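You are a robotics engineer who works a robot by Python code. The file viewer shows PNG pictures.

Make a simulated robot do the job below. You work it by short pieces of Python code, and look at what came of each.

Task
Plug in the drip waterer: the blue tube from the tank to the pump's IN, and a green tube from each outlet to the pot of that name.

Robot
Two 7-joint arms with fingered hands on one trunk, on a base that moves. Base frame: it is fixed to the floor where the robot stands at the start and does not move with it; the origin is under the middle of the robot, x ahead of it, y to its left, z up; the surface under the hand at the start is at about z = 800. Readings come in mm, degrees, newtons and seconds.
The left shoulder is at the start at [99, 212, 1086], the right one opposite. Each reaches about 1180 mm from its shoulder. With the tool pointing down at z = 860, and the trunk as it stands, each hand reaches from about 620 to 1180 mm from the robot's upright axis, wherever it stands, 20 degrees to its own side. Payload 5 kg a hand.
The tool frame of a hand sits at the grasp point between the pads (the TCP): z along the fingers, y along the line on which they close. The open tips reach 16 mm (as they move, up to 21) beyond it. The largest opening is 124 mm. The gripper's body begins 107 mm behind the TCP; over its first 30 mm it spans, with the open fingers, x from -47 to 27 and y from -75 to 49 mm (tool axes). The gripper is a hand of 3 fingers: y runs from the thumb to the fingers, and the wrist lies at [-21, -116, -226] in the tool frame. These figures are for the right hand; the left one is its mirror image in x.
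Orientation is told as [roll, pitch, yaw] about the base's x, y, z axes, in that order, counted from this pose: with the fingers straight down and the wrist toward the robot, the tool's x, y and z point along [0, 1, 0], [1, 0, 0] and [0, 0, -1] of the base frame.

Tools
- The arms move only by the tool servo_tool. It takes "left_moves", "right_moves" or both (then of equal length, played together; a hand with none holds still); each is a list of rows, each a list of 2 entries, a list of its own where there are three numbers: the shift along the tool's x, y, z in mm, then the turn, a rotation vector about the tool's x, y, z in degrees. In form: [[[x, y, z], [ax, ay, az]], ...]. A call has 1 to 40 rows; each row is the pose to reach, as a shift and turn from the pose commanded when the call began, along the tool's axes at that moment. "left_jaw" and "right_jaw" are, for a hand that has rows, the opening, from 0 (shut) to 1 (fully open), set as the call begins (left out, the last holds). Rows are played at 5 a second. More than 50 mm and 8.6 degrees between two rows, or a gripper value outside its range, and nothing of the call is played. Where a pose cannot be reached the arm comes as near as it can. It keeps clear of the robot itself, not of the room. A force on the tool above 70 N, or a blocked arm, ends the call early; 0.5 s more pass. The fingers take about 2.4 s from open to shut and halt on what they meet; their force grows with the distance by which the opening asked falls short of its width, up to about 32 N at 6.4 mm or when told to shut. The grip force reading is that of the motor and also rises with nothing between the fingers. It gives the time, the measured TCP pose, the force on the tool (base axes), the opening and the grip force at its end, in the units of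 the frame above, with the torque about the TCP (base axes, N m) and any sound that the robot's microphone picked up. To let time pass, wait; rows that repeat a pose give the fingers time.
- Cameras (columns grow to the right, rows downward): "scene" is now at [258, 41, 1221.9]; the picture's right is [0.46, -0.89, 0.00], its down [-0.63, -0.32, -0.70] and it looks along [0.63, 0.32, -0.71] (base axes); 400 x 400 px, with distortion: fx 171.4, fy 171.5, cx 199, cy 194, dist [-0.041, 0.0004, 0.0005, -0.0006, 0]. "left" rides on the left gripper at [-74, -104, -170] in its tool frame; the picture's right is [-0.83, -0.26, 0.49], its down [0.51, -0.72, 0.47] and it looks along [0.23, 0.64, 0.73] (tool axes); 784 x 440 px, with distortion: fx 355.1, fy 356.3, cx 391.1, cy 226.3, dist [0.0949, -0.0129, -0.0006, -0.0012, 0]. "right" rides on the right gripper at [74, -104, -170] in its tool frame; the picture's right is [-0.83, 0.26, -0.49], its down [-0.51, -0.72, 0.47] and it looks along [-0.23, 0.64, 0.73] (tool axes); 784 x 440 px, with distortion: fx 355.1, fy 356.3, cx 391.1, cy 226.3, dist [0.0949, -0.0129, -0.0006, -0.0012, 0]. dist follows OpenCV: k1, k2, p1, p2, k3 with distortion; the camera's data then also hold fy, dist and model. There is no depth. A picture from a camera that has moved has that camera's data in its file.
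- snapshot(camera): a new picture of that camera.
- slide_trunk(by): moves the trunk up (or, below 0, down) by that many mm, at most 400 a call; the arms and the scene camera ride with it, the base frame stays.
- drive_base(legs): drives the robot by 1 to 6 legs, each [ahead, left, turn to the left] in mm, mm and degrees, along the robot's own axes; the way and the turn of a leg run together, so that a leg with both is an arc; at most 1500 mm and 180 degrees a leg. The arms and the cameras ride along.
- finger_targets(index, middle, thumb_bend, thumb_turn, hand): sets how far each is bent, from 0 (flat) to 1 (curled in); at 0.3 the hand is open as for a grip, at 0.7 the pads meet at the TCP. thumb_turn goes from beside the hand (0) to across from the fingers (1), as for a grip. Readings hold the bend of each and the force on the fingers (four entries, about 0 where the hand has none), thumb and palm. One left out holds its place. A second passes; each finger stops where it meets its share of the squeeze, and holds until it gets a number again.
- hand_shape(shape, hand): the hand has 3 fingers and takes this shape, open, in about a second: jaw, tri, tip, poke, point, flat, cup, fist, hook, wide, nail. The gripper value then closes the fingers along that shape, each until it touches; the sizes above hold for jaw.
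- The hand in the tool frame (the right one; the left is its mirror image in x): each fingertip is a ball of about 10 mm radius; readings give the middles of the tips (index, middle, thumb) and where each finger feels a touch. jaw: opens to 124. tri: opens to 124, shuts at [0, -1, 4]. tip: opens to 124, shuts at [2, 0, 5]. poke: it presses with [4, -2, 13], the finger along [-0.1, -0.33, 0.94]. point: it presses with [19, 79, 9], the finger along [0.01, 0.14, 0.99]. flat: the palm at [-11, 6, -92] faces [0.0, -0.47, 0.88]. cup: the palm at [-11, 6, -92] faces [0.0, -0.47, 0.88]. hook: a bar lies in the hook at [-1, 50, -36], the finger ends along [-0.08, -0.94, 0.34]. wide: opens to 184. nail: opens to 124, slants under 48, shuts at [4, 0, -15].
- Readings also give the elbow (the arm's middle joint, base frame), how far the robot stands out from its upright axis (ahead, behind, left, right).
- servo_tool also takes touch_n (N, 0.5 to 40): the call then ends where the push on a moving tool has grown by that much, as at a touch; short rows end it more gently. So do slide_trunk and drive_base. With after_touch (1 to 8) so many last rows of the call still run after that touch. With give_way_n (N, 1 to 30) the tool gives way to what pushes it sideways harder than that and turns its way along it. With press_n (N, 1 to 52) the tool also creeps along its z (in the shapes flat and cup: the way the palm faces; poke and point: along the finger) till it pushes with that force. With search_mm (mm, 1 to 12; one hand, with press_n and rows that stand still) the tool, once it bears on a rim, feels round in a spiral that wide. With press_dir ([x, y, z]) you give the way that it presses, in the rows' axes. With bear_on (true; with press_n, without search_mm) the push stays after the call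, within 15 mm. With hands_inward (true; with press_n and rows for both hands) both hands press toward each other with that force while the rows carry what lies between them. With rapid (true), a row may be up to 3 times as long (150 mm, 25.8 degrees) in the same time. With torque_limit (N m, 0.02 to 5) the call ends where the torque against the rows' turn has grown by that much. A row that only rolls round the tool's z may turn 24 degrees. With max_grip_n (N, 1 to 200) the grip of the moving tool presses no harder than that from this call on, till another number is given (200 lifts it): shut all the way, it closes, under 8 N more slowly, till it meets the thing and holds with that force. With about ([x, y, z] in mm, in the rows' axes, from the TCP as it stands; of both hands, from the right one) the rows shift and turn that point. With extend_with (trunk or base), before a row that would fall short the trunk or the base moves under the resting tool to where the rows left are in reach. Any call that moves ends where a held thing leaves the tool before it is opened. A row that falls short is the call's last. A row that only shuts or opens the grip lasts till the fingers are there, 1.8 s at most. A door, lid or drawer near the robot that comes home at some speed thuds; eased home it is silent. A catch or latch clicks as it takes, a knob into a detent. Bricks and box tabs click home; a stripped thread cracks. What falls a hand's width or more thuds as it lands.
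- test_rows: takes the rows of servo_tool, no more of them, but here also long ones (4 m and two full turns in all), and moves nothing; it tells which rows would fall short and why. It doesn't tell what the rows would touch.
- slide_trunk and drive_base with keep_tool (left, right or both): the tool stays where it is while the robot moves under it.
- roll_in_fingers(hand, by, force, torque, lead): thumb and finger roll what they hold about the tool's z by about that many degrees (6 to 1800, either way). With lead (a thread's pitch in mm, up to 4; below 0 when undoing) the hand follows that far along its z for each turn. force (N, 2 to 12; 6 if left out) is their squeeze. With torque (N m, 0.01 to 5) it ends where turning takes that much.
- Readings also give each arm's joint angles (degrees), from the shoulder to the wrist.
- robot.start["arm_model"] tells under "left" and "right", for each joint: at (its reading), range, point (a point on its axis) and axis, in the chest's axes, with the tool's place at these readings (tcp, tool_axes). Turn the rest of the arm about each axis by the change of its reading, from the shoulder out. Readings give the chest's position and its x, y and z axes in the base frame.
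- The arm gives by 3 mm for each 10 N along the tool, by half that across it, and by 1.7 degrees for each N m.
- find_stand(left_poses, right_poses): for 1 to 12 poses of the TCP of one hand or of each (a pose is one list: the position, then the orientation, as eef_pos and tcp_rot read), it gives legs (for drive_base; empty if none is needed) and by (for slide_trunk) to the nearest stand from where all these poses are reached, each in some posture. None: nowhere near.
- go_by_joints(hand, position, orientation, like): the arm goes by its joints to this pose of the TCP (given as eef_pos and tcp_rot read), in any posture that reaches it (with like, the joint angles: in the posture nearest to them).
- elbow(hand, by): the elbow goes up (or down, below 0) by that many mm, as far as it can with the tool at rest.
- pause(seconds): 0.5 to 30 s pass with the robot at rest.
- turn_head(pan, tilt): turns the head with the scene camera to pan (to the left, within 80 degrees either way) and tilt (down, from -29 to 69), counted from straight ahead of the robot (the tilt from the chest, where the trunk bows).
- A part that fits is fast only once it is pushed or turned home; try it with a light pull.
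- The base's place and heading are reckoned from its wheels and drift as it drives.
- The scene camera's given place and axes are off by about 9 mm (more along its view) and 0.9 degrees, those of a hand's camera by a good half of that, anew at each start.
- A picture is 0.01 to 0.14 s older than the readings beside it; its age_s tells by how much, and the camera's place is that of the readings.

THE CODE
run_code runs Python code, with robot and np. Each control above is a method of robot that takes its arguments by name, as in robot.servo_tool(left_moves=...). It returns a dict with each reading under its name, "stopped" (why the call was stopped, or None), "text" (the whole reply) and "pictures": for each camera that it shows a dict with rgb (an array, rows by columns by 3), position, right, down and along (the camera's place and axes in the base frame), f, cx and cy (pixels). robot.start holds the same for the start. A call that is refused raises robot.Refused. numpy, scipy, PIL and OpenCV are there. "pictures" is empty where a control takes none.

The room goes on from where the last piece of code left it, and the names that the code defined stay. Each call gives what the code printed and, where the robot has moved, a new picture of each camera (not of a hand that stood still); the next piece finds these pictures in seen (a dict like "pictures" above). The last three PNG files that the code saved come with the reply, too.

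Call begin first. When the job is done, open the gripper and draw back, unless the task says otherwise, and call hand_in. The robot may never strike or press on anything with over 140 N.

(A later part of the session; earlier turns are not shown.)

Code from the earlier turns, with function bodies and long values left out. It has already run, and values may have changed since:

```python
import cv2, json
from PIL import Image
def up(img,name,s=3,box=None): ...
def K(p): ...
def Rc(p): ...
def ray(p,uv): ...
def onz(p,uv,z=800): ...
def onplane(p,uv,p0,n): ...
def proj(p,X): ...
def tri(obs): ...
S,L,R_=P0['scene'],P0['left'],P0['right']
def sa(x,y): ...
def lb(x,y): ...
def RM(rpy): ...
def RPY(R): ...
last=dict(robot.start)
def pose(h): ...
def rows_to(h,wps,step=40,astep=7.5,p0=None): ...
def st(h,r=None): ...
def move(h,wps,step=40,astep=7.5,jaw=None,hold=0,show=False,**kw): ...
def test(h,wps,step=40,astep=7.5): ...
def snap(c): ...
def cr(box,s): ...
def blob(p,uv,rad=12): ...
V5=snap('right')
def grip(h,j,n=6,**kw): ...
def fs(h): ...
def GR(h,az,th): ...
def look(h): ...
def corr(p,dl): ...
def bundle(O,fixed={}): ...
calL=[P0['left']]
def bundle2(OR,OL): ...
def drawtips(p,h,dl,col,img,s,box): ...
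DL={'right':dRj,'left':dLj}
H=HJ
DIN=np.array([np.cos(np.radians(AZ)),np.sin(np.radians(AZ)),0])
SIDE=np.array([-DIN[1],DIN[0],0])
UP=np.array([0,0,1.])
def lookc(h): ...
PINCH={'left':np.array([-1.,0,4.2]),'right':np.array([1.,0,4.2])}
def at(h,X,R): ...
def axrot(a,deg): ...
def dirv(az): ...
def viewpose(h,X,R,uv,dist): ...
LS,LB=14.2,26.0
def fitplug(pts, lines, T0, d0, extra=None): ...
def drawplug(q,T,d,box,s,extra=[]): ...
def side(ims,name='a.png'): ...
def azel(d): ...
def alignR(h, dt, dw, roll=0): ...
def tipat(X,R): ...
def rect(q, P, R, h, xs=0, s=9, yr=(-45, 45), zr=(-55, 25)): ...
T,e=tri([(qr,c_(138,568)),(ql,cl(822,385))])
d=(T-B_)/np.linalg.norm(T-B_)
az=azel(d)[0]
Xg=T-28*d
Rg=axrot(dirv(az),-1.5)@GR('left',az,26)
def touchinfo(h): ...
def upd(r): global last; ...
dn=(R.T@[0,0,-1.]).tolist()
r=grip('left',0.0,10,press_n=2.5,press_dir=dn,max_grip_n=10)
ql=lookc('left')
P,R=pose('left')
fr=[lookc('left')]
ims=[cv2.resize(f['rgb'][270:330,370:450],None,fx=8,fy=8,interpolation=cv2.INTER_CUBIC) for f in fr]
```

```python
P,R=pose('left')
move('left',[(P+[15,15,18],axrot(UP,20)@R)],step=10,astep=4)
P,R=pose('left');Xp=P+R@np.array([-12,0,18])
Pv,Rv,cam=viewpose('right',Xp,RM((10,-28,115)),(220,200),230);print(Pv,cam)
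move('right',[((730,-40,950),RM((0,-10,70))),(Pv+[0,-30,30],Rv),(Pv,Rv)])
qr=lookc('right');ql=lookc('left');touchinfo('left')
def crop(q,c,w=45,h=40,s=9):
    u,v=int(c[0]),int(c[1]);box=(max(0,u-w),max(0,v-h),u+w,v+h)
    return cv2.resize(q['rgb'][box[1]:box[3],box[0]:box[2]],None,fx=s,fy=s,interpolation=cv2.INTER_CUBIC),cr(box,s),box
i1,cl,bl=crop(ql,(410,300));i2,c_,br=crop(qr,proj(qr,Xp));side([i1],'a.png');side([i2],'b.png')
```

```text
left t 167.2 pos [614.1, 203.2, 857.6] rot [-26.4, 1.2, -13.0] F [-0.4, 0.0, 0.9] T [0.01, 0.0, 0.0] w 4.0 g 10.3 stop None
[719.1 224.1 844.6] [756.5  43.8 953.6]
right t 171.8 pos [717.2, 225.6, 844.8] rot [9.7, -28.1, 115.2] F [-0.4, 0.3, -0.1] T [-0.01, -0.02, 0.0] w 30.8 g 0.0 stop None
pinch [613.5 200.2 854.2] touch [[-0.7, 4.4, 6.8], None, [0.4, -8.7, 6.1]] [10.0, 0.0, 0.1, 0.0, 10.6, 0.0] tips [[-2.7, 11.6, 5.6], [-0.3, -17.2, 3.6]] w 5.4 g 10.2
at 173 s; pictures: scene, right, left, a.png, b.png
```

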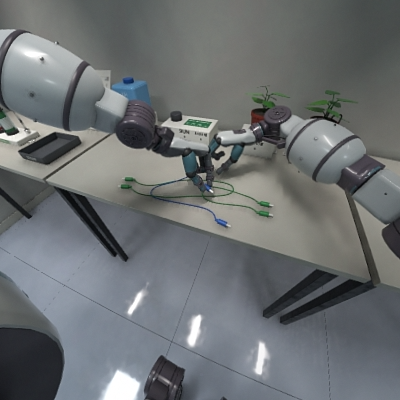

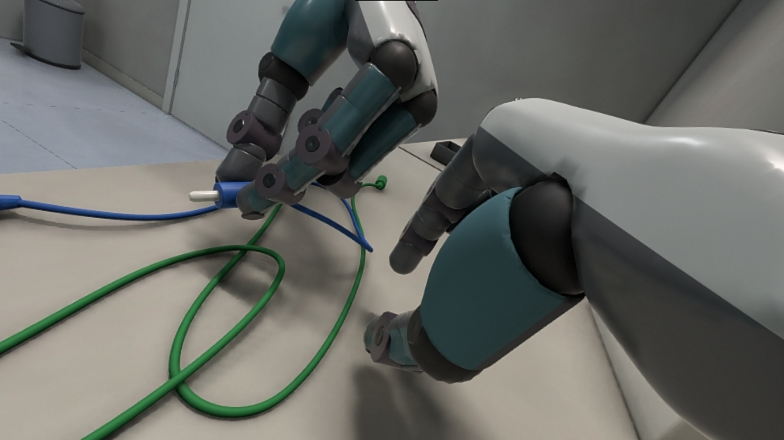

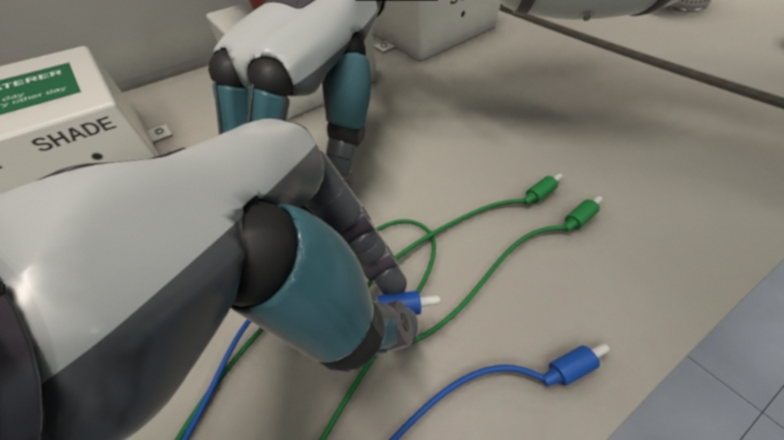

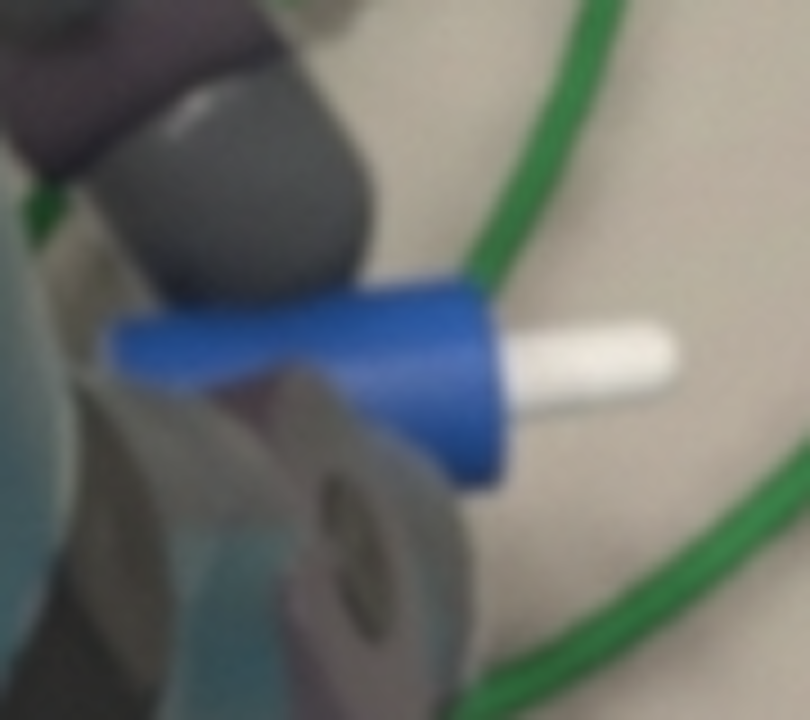

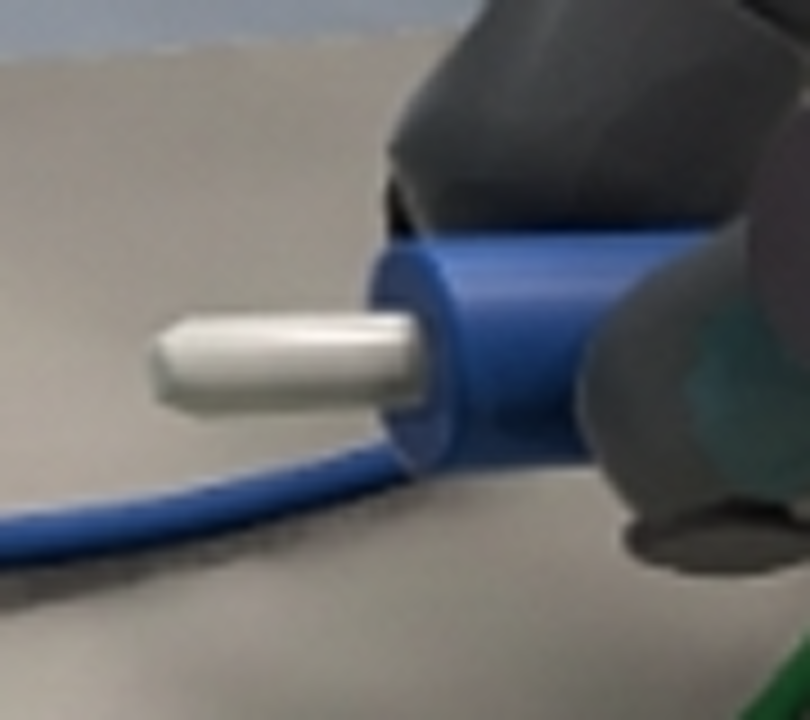

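```python
T,d=fitplug([(ql,cl(672,357),0),(qr,c_(160,367),0),(qr,c_(412,357),LS)],[(ql,cl(515,372)),(ql,cl(470,383)),(qr,c_(560,349))],Xp,dirv(-100))
P,R=ql['tcp'];Tt=R.T@(T-P);dt=R.T@d;print(azel(d),Tt,dt.round(3).tolist(),Tt-29*dt)
side([drawplug(ql,T,d,bl,8),drawplug(qr,T,d,br,8)])
move('right',[(Pv+[10,-60,50],Rv),((740,0,950),RM((0,-10,80))),((720,-200,1020),RM((0,0,10)))])
Ri=alignR('left',dt,DIN);print(RPY(Ri))
wl=[tipat((670,270,855),alignR('left',dt,dirv(-60))),tipat((740,480,855),alignR('left',dt,dirv(-5))),tipat(H['TANK']-60*DIN+10*UP,Ri)]
test('left',wl+[tipat(H['TANK']+14*DIN,Ri)])
```

```text
res [-0.02, -0.18, -0.28, 0.06, 0.32, -0.1, 0.39, -0.18, -0.05, 0.24, 0.01] off [1.6 0.1]
(np.float64(-108.0), np.float64(-8.4)) [-21.7  -3.3  25.4] [-0.817, -0.081, 0.571] [ 2.  -1.   8.9]
right t 177.1 pos [719.4, -200.4, 1022.5] rot [0.1, 0.2, 9.7] F [-0.5, 0.4, 0.2] T [0.01, -0.01, 0.02] w 30.8 g 0.1 stop None
[-34.9   0.  102.1]
every row is in reach
left fingertips at the last pose, as now bent (base frame): [[826.0, 756.0, 844.0], [774.0, 730.0, 898.0], [828.0, 728.0, 843.0]]
at 177 s; pictures: scene, right, a.png
```

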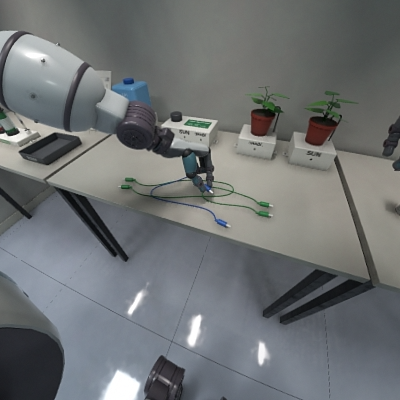

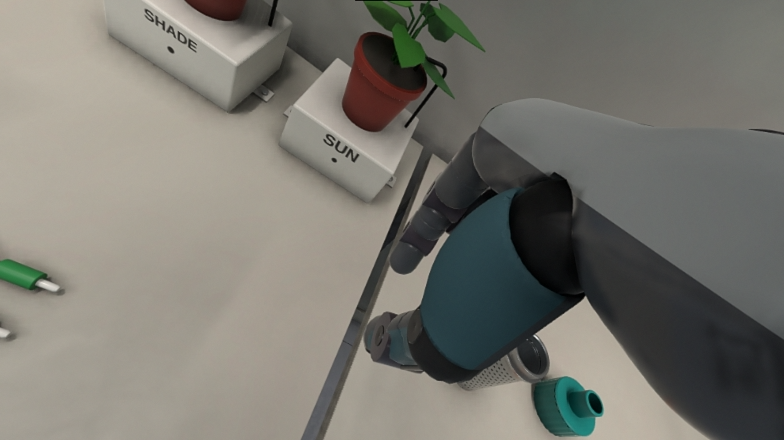

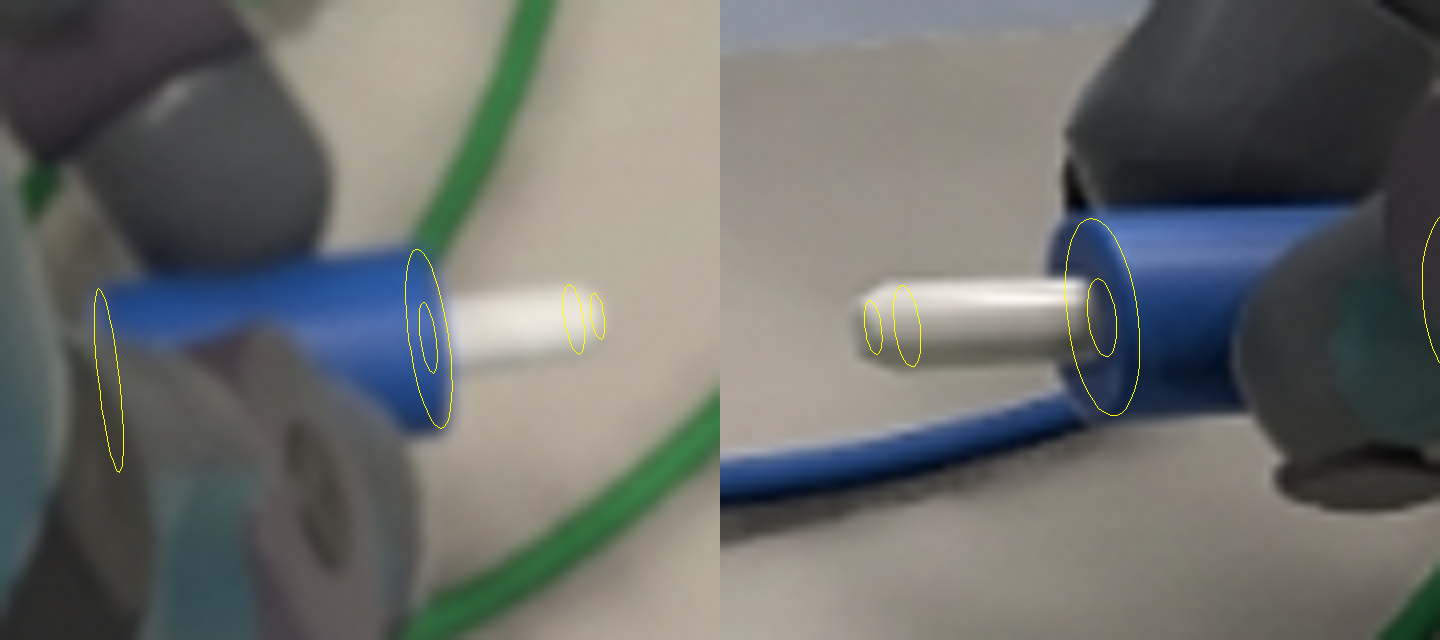

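```python
move('left',wl[:2],step=15,astep=4); touchinfo('left')
up(snap('scene')['rgb'],'a.png',5,(90,110,300,250))
```

```text
left t 183.1 pos [706.6, 483.6, 861.8] rot [-34.8, -0.1, 89.6] F [0.5, 0.8, 0.4] T [0.0, -0.01, -0.01] w 5.4 g 10.2 stop None
pinch [709.8 483.6 858.9] touch [[-0.9, 4.9, 6.6], None, [0.4, -9.4, 6.2]] [9.4, 0.0, 0.1, 0.1, 10.0, 0.0] tips [[-3.3, 11.1, 6.4], [1.4, -16.1, 4.2]] w 5.4 g 10.2
at 183 s; pictures: scene, left, a.png
```

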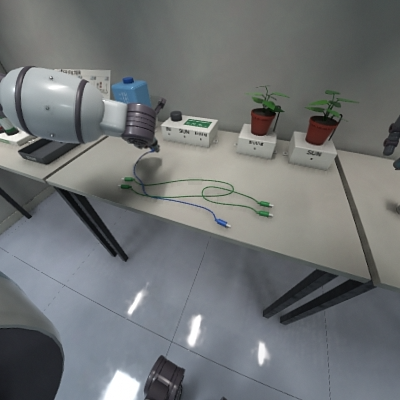

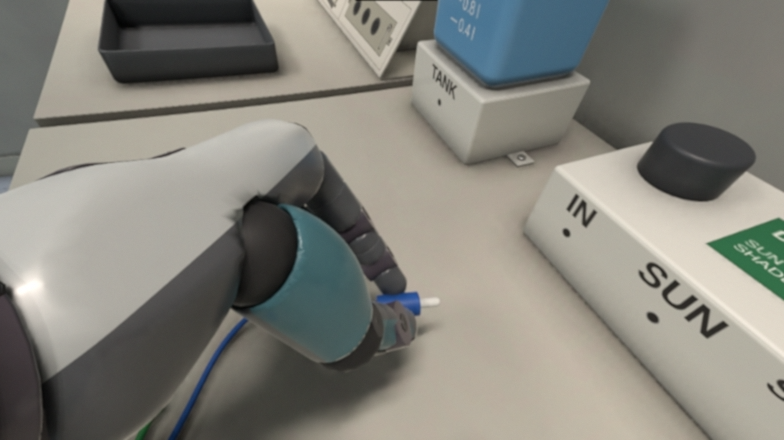

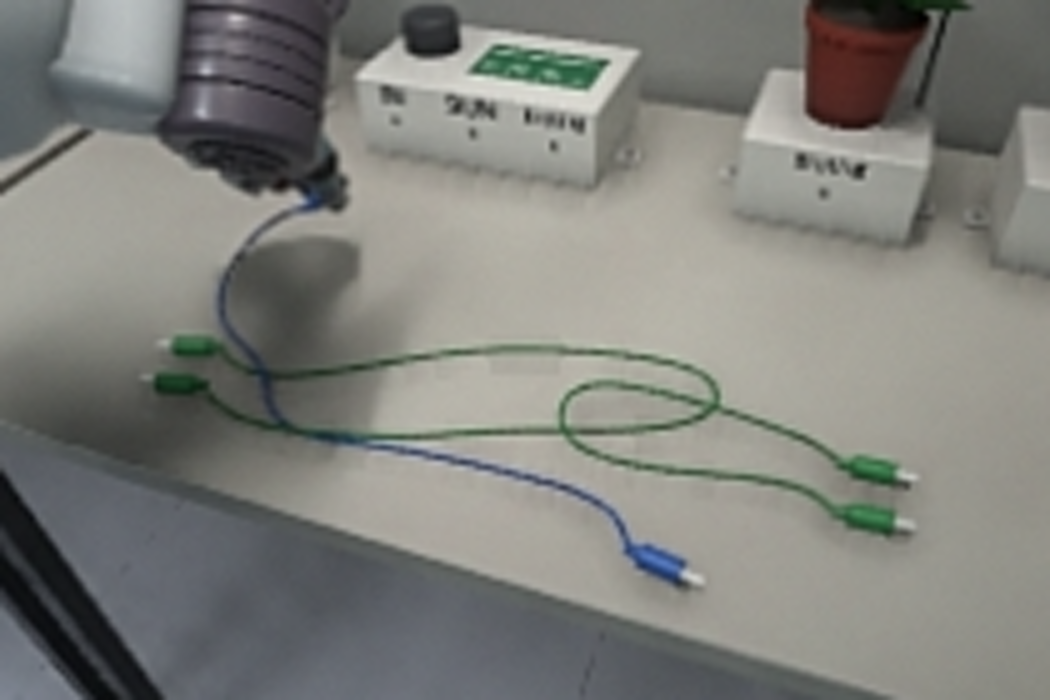

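```python
move('left',[wl[2],tipat(H['TANK']-35*DIN,Ri)],step=12,astep=4); touchinfo('left')
def inspect(h,name,Hn):
    q=lookc(h);P,R=q['tcp'];T=P+R@Tt;d=R@dt
    uv=proj(q,Hn);b=blob(q,uv,9)
    Xh=onplane(q,b,Hn,DIN) if b is not None else None
    e=T-Hn
    print('hole pred',uv,'seen',b,'on face',Xh,'| tip rel (along,side,up)',np.array([e@DIN,e@SIDE,e[2]]),azel(d))
    box=(370,235,510,365) if h=='left' else (275,230,415,360)
    side([drawplug(q,T,d,box,8,[Hn])],name);return q,b
qa,ba=inspect('left','a.png',H['TANK'])
up(snap('scene')['rgb'],'b.png',5,(90,110,300,250))
```

```text
left t 188.8 pos [777.1, 737.0, 848.3] rot [-34.9, 0.2, 102.0] F [-0.4, 0.4, -1.5] T [0.01, -0.02, 0.0] w 5.1 g 4.5 stop None
pinch [780.3 737.7 845.4] touch [[-1.3, 4.7, 8.2], None, [2.1, -9.2, 7.2]] [5.0, 0.0, 0.0, 0.0, 4.8, 0.1] tips [[-3.5, 10.8, 5.5], [0.1, -17.1, 4.2]] w 5.1 g 4.5
hole pred [488.5 296.1] seen [489.5 297.8] on face [843.  742.5 839.9] | tip rel (along,side,up) [-33.8   1.    0.4] (np.float64(7.3), np.float64(0.2))
at 190 s; pictures: scene, left, a.png, b.png
```

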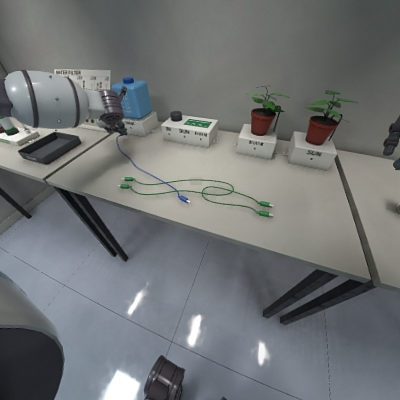

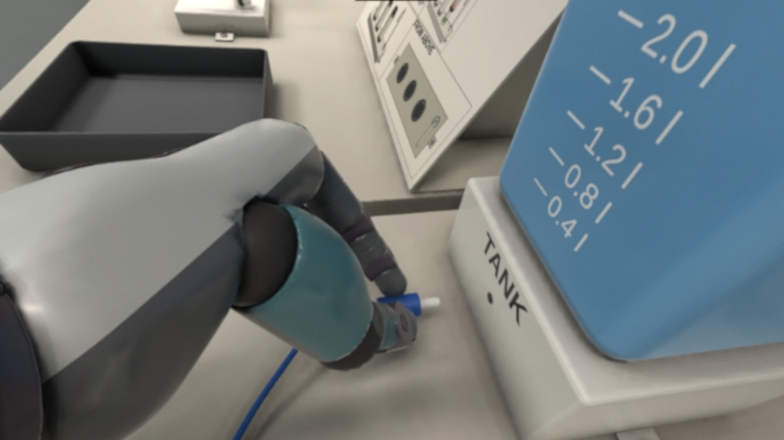

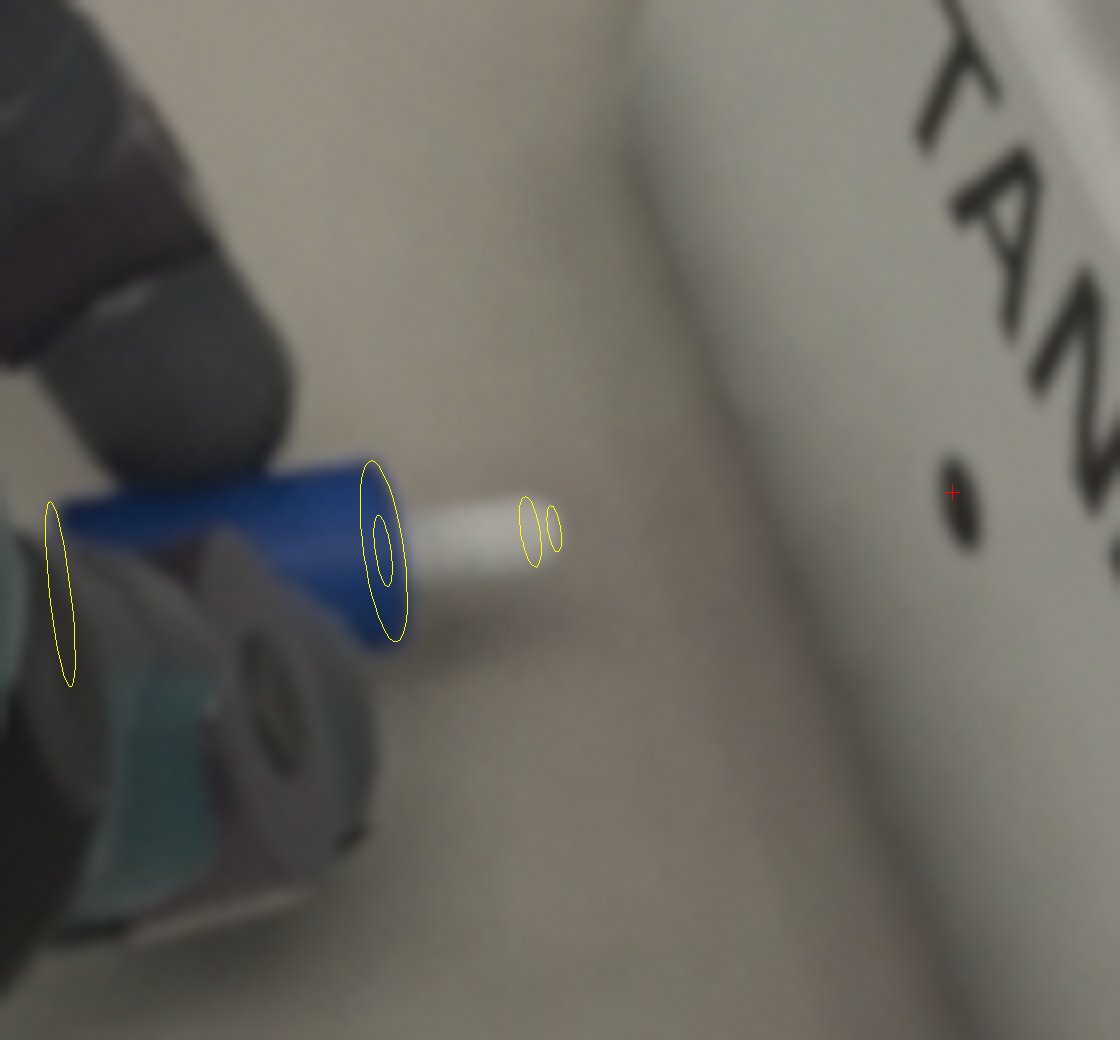

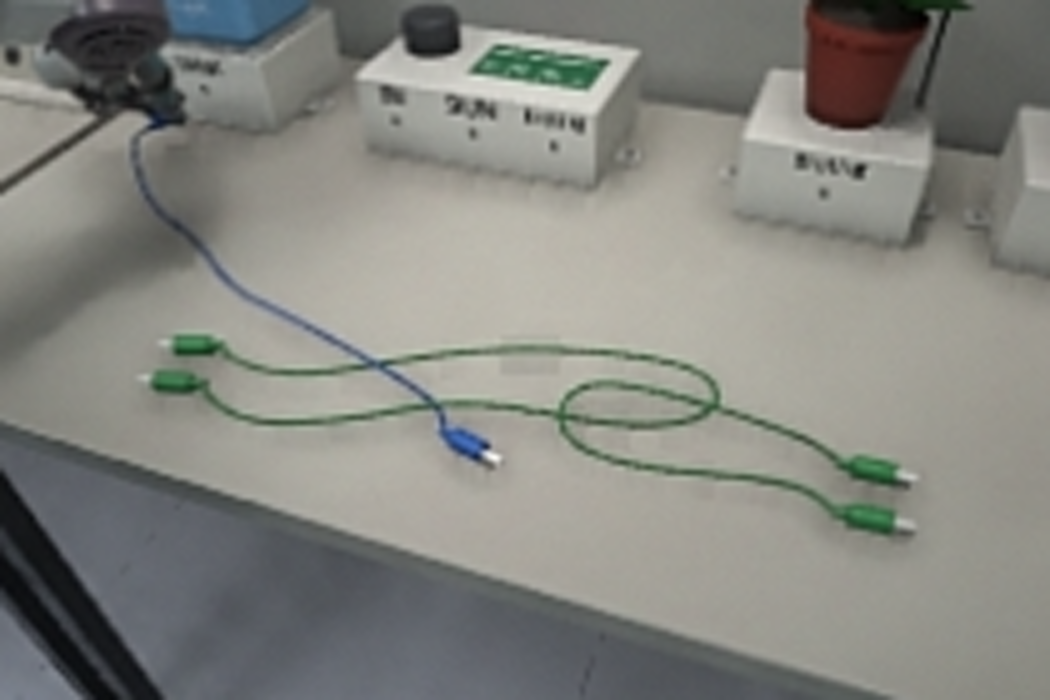

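```python
Hn=np.array([843,742.7,839.9])
move('left',[tipat(Hn-5*DIN,Ri)],step=8,hold=2); touchinfo('left')
qa,ba=inspect('left','a.png',Hn)
```

```text
left t 195.4 pos [805.6, 737.7, 847.8] rot [-35.1, 0.1, 102.0] F [0.3, 0.8, -0.3] T [0.02, 0.0, 0.01] w 0.0 g 4.3 stop stopped in row 6 (left hand): the held thing left the tool; the commanded pose is now the measured one
pinch [808.8 738.4 844.9] touch None [0.1, 0.0, 0.1, 0.0, 0.1, 0.1] tips [[-3.0, 8.6, 5.9], [0.8, -10.0, 4.0]] w 0.0 g 4.3
hole pred [447.5 300.7] seen [446.2 299.9] on face [842.8 744.4 838.1] | tip rel (along,side,up) [-5.3 -0.9 -0.4] (np.float64(7.3), np.float64(0.2))
at 196 s; pictures: scene, left, a.png
```

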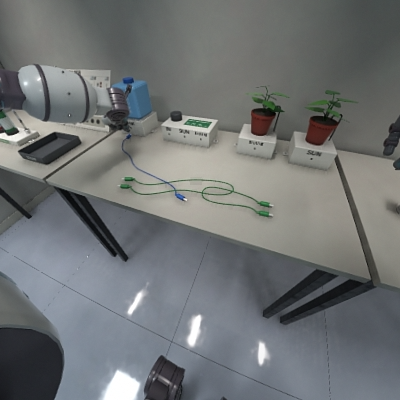

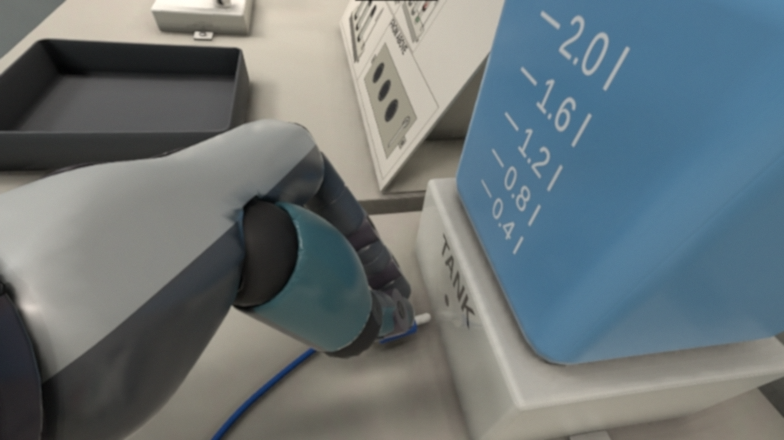

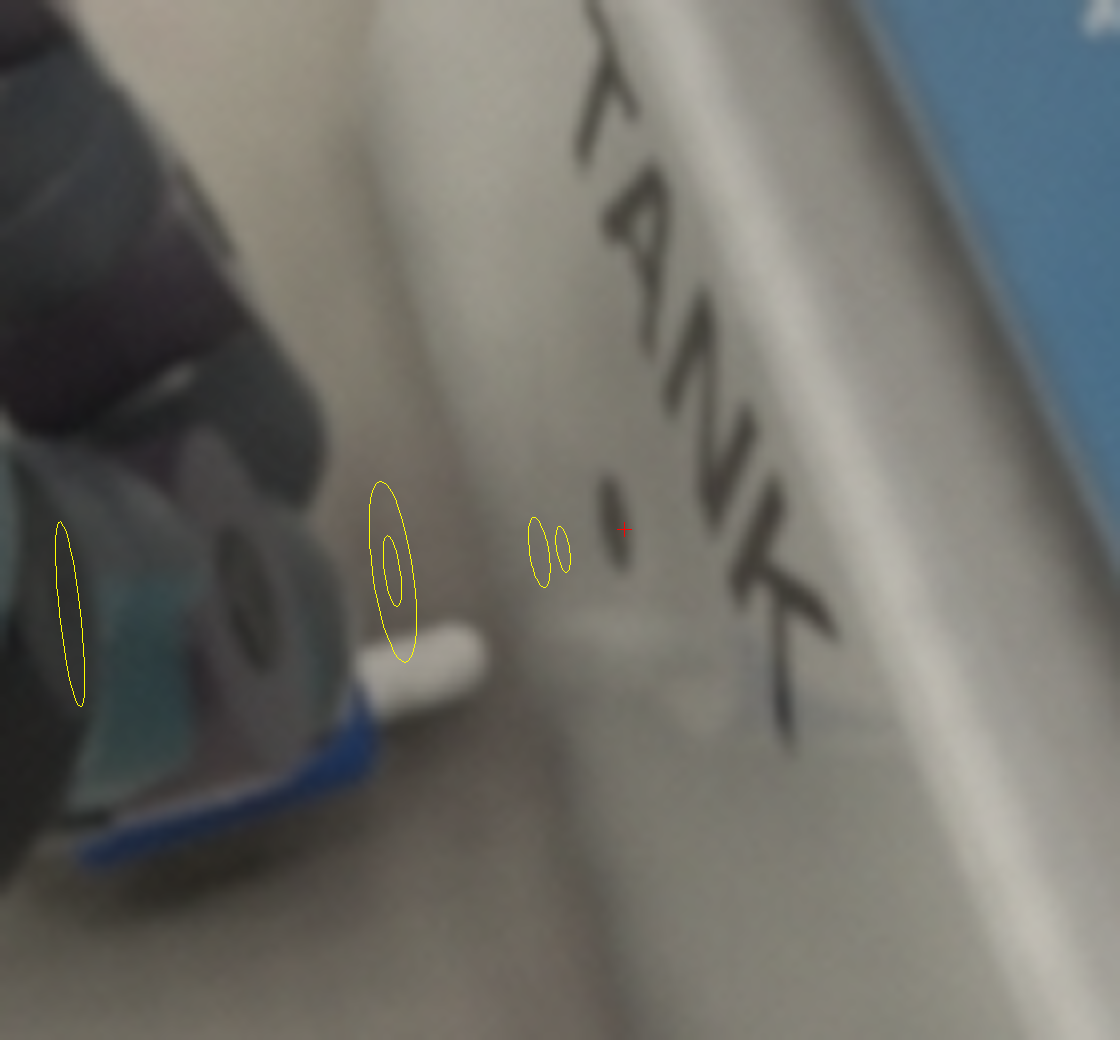

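```python
P,R=pose('left')
move('left',[(P-45*DIN+15*SIDE+[0,0,10],R)],jaw=0.25)
upd(robot.hand_shape(shape='nail',hand='left'));grip('left',0.2,9);fs('left')
ql=lookc('left');i1,cl,bl=crop(ql,(470,340),70,60,7);side([i1])
```

```text
left t 196.8 pos [757.9, 747.0, 857.4] rot [-35.2, 0.1, 102.0] F [0.2, 0.3, -0.5] T [0.02, 0.02, 0.01] w 27.7 g 0.1 stop None
nail 25.7 [0.72, 0.93, 0.5, 1.0] [[-5.1, 22.9, -14.0], [12.8, -4.2, -56.7], [-3.5, -24.4, -16.8]] [0.1, 0.0, 0.0, 0.0, 0.1, 0.1] 0.1
at 202 s; pictures: scene, left, a.png
```

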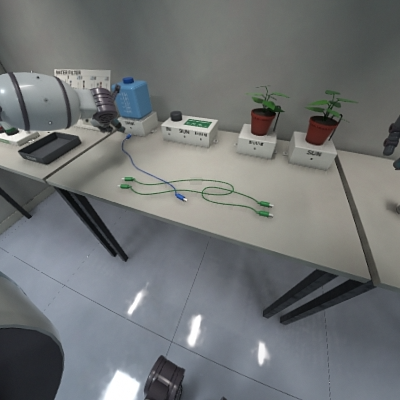

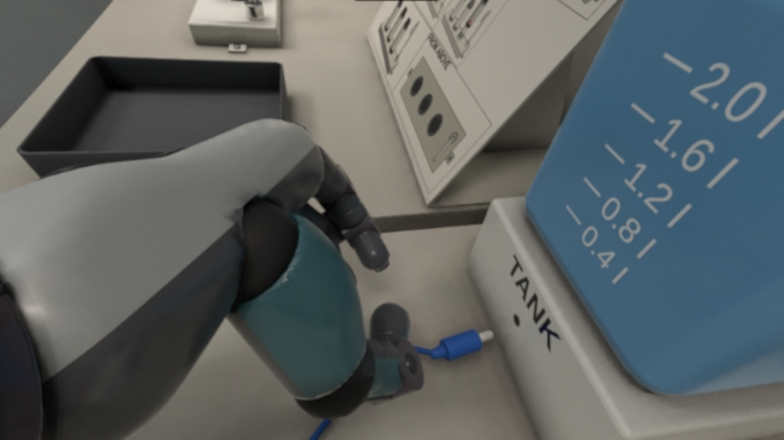

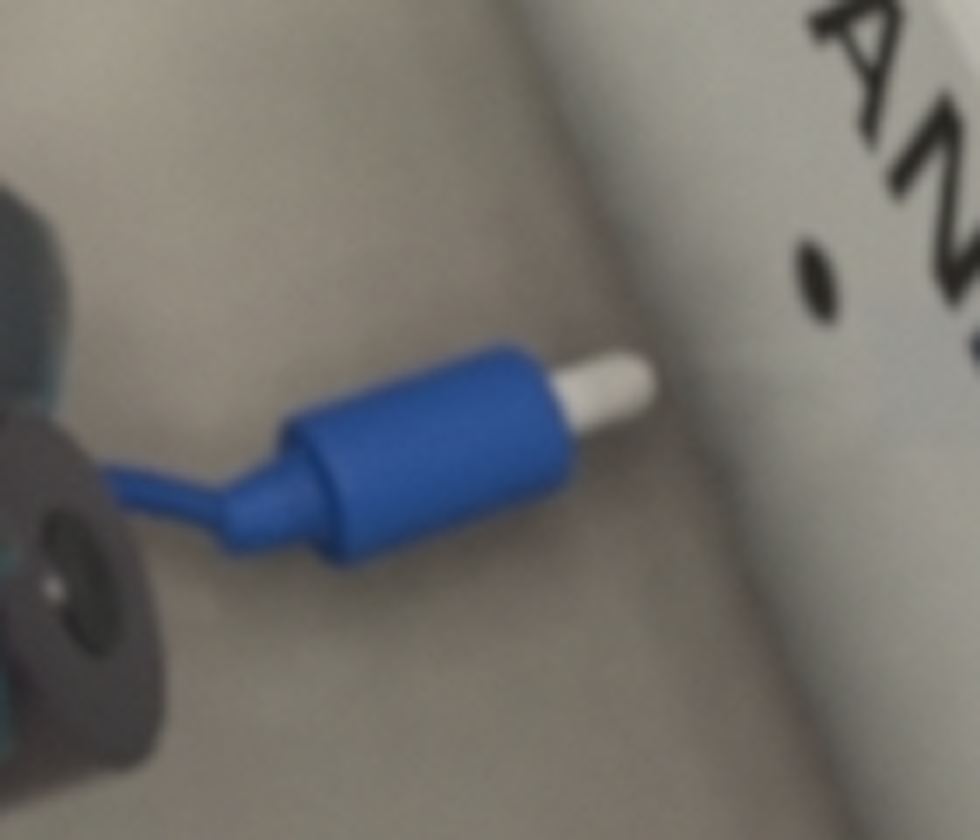

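```python
ZP=807.3
T=onz(ql,cl(648,380),ZP);B_=onz(ql,cl(228,523),ZP);d=(T-B_)/np.linalg.norm(T-B_);print(T,B_,np.linalg.norm(T-B_),azel(d),'gap to face',(Hn-T)@DIN)
def rel(X,Hn=Hn): e=np.array(X)-Hn;return np.array([e@DIN,e@SIDE,e[2]])
q5=corr(calL[5],DL['left'])
for uv in [(426,153),(497,231),(590,218)]: print('tank foot',rel(onz(q5,uv,886)))
print(rel(onplane(q5,(603,36),Hn+12*DIN,DIN)))
print('tank cap/top', [rel(tri([(corr(S,np.zeros(6)),sa(*a)),(corr(V5,DL['right']),b)])[0]) for a,b in [((375,158),(600,0))]])
```

```text
[839.3 747.6 807.3] [792.8 733.3 807.3] 48.726989258218 (np.float64(17.1), np.float64(0.0)) gap to face 2.996752380385952
tank foot [11.4 45.5 46.1]
tank foot [ 23.3 -58.2  46.1]
tank foot [129.8 -60.5  46.1]
[ 12.  -52.7 185. ]
tank cap/top [array([ 12. , -75.9, 176.3])]
at 202 s; pictures: none, as the robot has not moved
```

```python
PINCH={'left':np.array([-4.,0,-15]),'right':np.array([4.,0,-15])}
az=azel(d)[0];Xg=T-30*d;Rg=axrot(dirv(az),2)@GR('left',az,25);print(Rg[:,1].round(3).tolist())
move('left',[at('left',Xg+[0,0,35]-5*d,Rg)]);move('left',[at('left',Xg+[0,0,22],Rg)],hold=1)
move('left',[at('left',Xg+[0,0,0],Rg)],step=2,touch_n=2.5);touchinfo('left')
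ql=lookc('left'); side([drawplug(ql,T,d,(340,240,470,370),8)])
```

```text
[-0.294, 0.955, 0.035]
left t 202.8 pos [810.4, 738.3, 829.0] rot [-25.0, -1.8, 107.3] F [0.5, -0.6, -0.2] T [0.01, 0.0, -0.01] w 25.8 g 0.0 stop None
left t 203.6 pos [811.4, 740.9, 814.1] rot [-25.1, -2.1, 107.0] F [-0.4, -0.2, -0.7] T [-0.02, 0.0, 0.05] w 25.8 g 0.0 stop None
left t 206.3 pos [811.8, 738.8, 796.8] rot [-25.1, -2.1, 107.0] F [0.3, -0.3, 0.0] T [-0.01, 0.03, 0.0] w 25.7 g 0.1 stop stopped in row 11 (left hand): the force on the tool changed by as much as was asked; the commanded pose now lies on the row's line, as far along as the tool got
pinch [809.3 737.5 812.1] touch [None, None, [3.4, -26.1, -6.3]] [0.1, 0.0, 0.0, 0.0, 0.3, 0.1] tips [[-5.1, 22.9, -14.0], [-3.5, -24.4, -16.8]] w 25.7 g 0.1
at 207 s; pictures: scene, left, a.png
```

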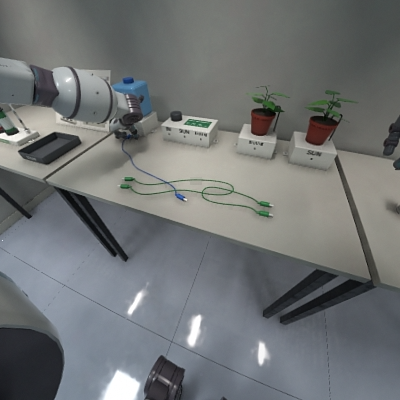

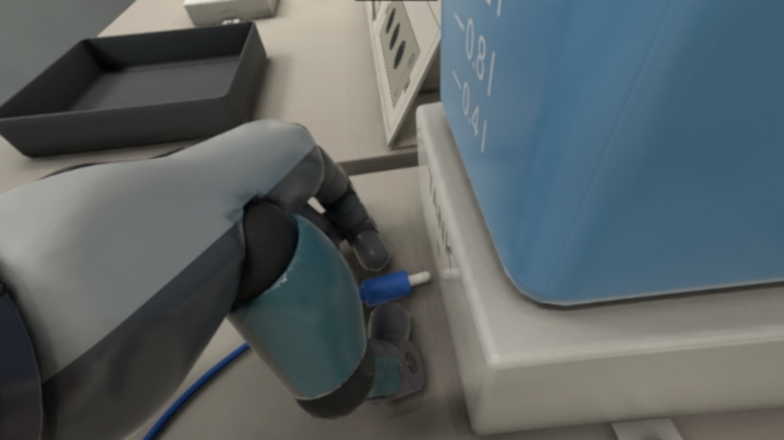

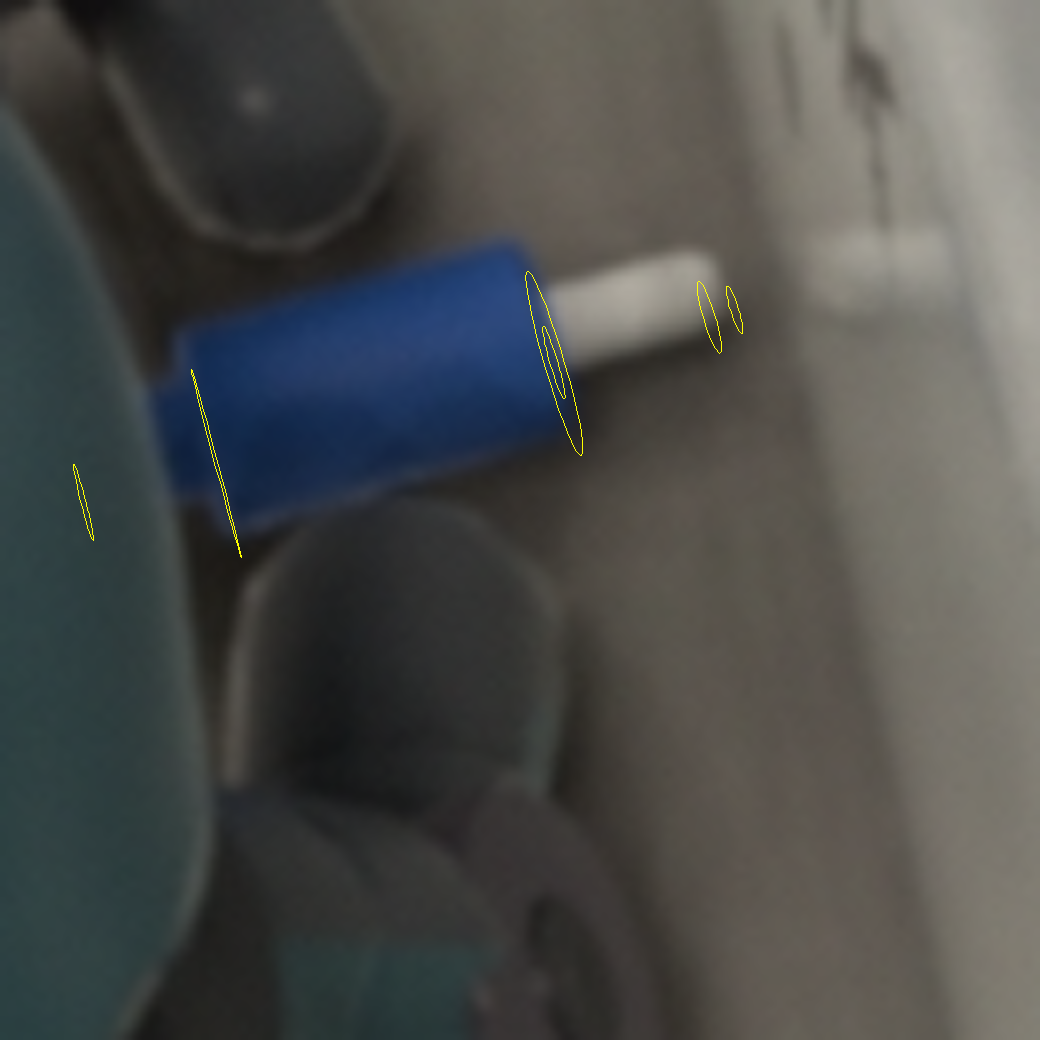

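```python
P,R=pose('left');dn=(R.T@[0,0,-1.]).tolist()
r=grip('left',0.0,12,press_n=3,press_dir=dn,max_grip_n=5);st('left');touchinfo('left');q0=lookc('left')
P,R=pose('left')
move('left',[(P+[0,0,10],R)],step=4,hold=3);touchinfo('left');q1=lookc('left')
side([crop(q0,(395,290),50,45,7)[0],crop(q1,(395,290),50,45,7)[0]])
```

```text
left t 210.6 pos [812.0, 739.5, 796.1] rot [-25.1, -1.9, 107.0] F [0.0, -1.1, 2.8] T [-0.03, -0.03, 0.02] w 9.7 g 4.8 stop None
pinch [809.5 738.2 811.4] touch [[-4.9, 5.9, -12.3], None, [1.0, -14.3, -10.9]] [3.5, 0.1, 0.0, 0.1, 6.0, 0.0] tips [[-6.8, 13.5, -15.1], [-2.8, -17.1, -17.0]] w 9.7 g 4.8
left t 212.3 pos [812.2, 740.8, 805.3] rot [-25.0, -2.1, 106.9] F [0.4, 0.2, -0.8] T [0.02, 0.01, -0.02] w 8.6 g 4.9 stop None
pinch [809.8 739.5 820.6] touch [[-4.5, 5.8, -12.9], None, [-2.4, -9.4, -13.4]] [4.2, 0.1, 0.1, 0.0, 3.8, 0.1] tips [[-6.4, 13.2, -14.6], [-2.7, -17.3, -16.5]] w 8.6 g 4.9
at 213 s; pictures: scene, left, a.png
```

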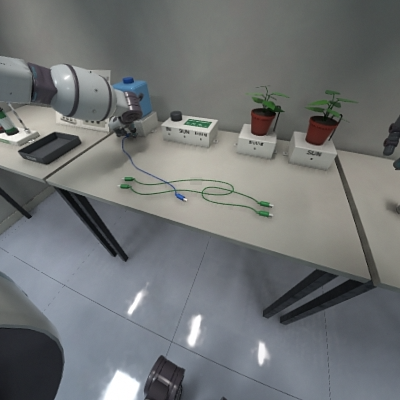

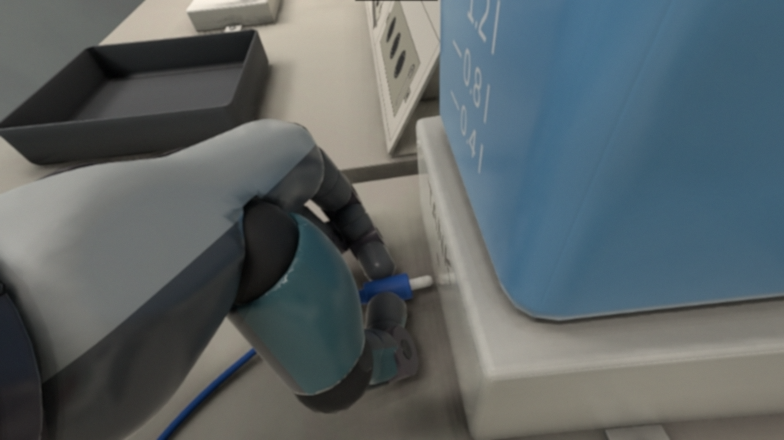

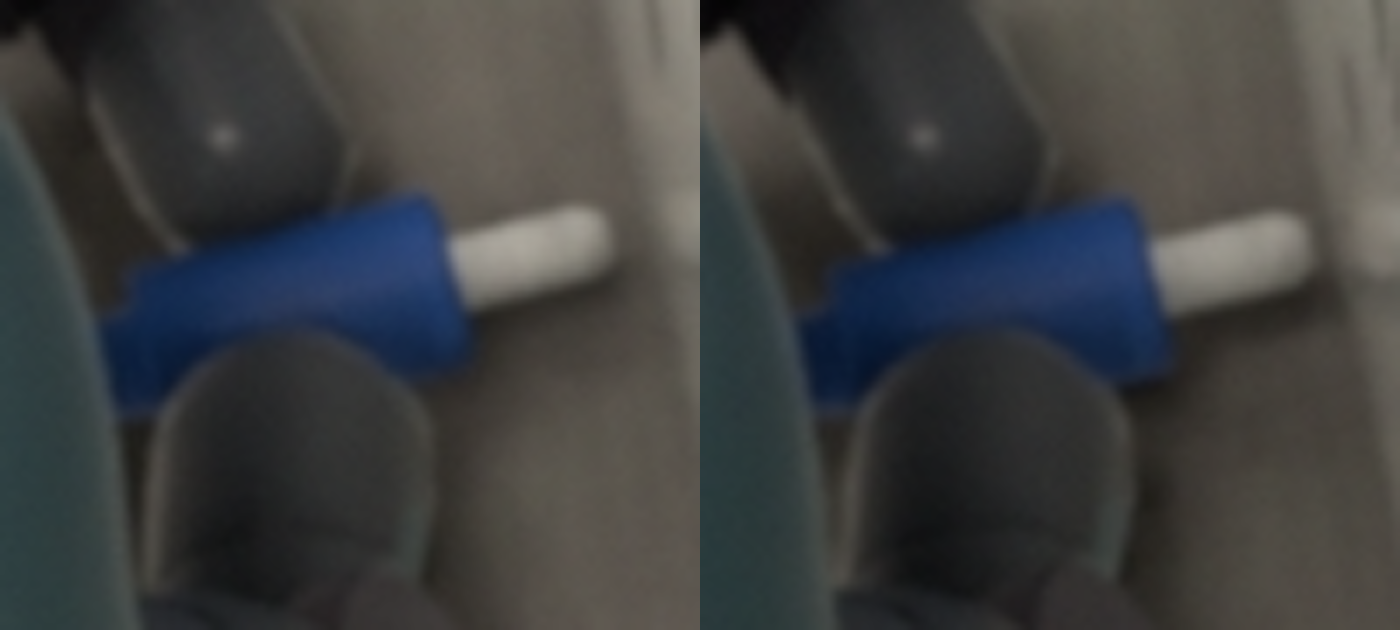

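```python
P,R=pose('left')
move('left',[(P-50*DIN,R)],step=10,hold=3);touchinfo('left');fr=[lookc('left')]
for g in (5,10,15):
    grip('left',0.0,6,max_grip_n=g);touchinfo('left')
    for i in range(2):
        r=upd(robot.pause(seconds=8));print(r['clock'],r['stopped'],end=' ');touchinfo('left')
    fr.append(lookc('left'))
    if last['left_width']<1: break
ims=[crop(f,(395,290),45,35,7)[0] for f in fr]
side(ims[:2]);side(ims[2:],'b.png')
```

```text
left t 214.7 pos [763.0, 733.4, 804.1] rot [-25.0, -2.1, 106.9] F [-0.6, 0.4, -0.3] T [-0.03, 0.01, 0.01] w 8.5 g 4.7 stop None
pinch [760.6 732.1 819.4] touch [[-5.0, 5.7, -13.1], None, [-2.3, -9.2, -14.5]] [4.1, 0.0, 0.0, 0.1, 3.9, 0.0] tips [[-6.4, 13.2, -14.6], [-2.7, -17.3, -16.5]] w 8.5 g 4.7
pinch [760.6 732.1 819.5] touch [[-5.8, 5.8, -12.8], None, [-1.4, -8.9, -14.3]] [4.1, 0.0, 0.0, 0.0, 4.0, 0.1] tips [[-6.4, 13.2, -14.6], [-2.7, -17.3, -16.5]] w 8.5 g 5.3
224.5 None pinch [760.6 732.1 819.5] touch [[-5.5, 6.6, -12.7], None, [-2.1, -9.3, -14.0]] [4.1, 0.0, 0.0, 0.0, 4.0, 0.1] tips [[-6.4, 13.2, -14.6], [-2.7, -17.3, -16.5]] w 8.5 g 5.2
232.5 None pinch [760.6 732.1 819.5] touch [[-5.2, 5.8, -13.6], None, [-1.7, -8.7, -13.9]] [4.1, 0.0, 0.1, 0.0, 3.8, 0.1] tips [[-6.4, 13.2, -14.6], [-2.7, -17.3, -16.5]] w 8.5 g 4.6
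pinch [760.6 732.1 819.5] touch [[-5.4, 6.0, -12.6], None, [-1.7, -7.1, -14.1]] [9.3, 0.0, 0.1, 0.0, 8.3, 0.1] tips [[-5.6, 11.5, -13.6], [-2.4, -16.1, -17.0]] w 7.2 g 9.9
242.3 None pinch [760.6 732.1 819.5] touch [[-5.4, 5.4, -12.6], None, [-1.3, -7.7, -13.0]] [8.6, 0.0, 0.0, 0.0, 8.1, 0.0] tips [[-5.6, 11.5, -13.6], [-3.8, -16.0, -16.0]] w 6.3 g 10.1
250.3 None pinch [760.6 732.1 819.5] touch [[-5.1, 6.3, -13.4], None, [-1.6, -8.2, -12.9]] [9.6, 0.0, 0.0, 0.0, 9.0, 0.0] tips [[-5.6, 11.5, -13.6], [-3.2, -16.3, -16.3]] w 6.2 g 9.6
pinch [760.6 732.1 819.5] touch [[-5.0, 5.5, -13.1], None, [-2.7, -8.9, -12.2]] [13.1, 0.1, 0.1, 0.0, 12.0, 0.0] tips [[-5.6, 11.5, -13.6], [-4.0, -15.8, -16.9]] w 6.2 g 15.2
260.1 None pinch [760.6 732.1 819.5] touch [[-5.5, 5.1, -13.1], None, [-2.8, -8.7, -13.0]] [13.1, 0.0, 0.0, 0.0, 12.0, 0.0] tips [[-5.6, 11.5, -13.6], [-4.0, -15.8, -16.9]] w 6.2 g 15.4
268.1 None pinch [760.5 732.1 819.5] touch [[-4.7, 4.2, -13.3], None, [-3.9, -9.2, -13.4]] [13.7, 0.0, 0.1, 0.1, 13.1, 0.1] tips [[-5.6, 11.5, -13.6], [-3.5, -15.9, -16.2]] w 5.9 g 14.9
at 269 s; pictures: scene, left, a.png, b.png
```

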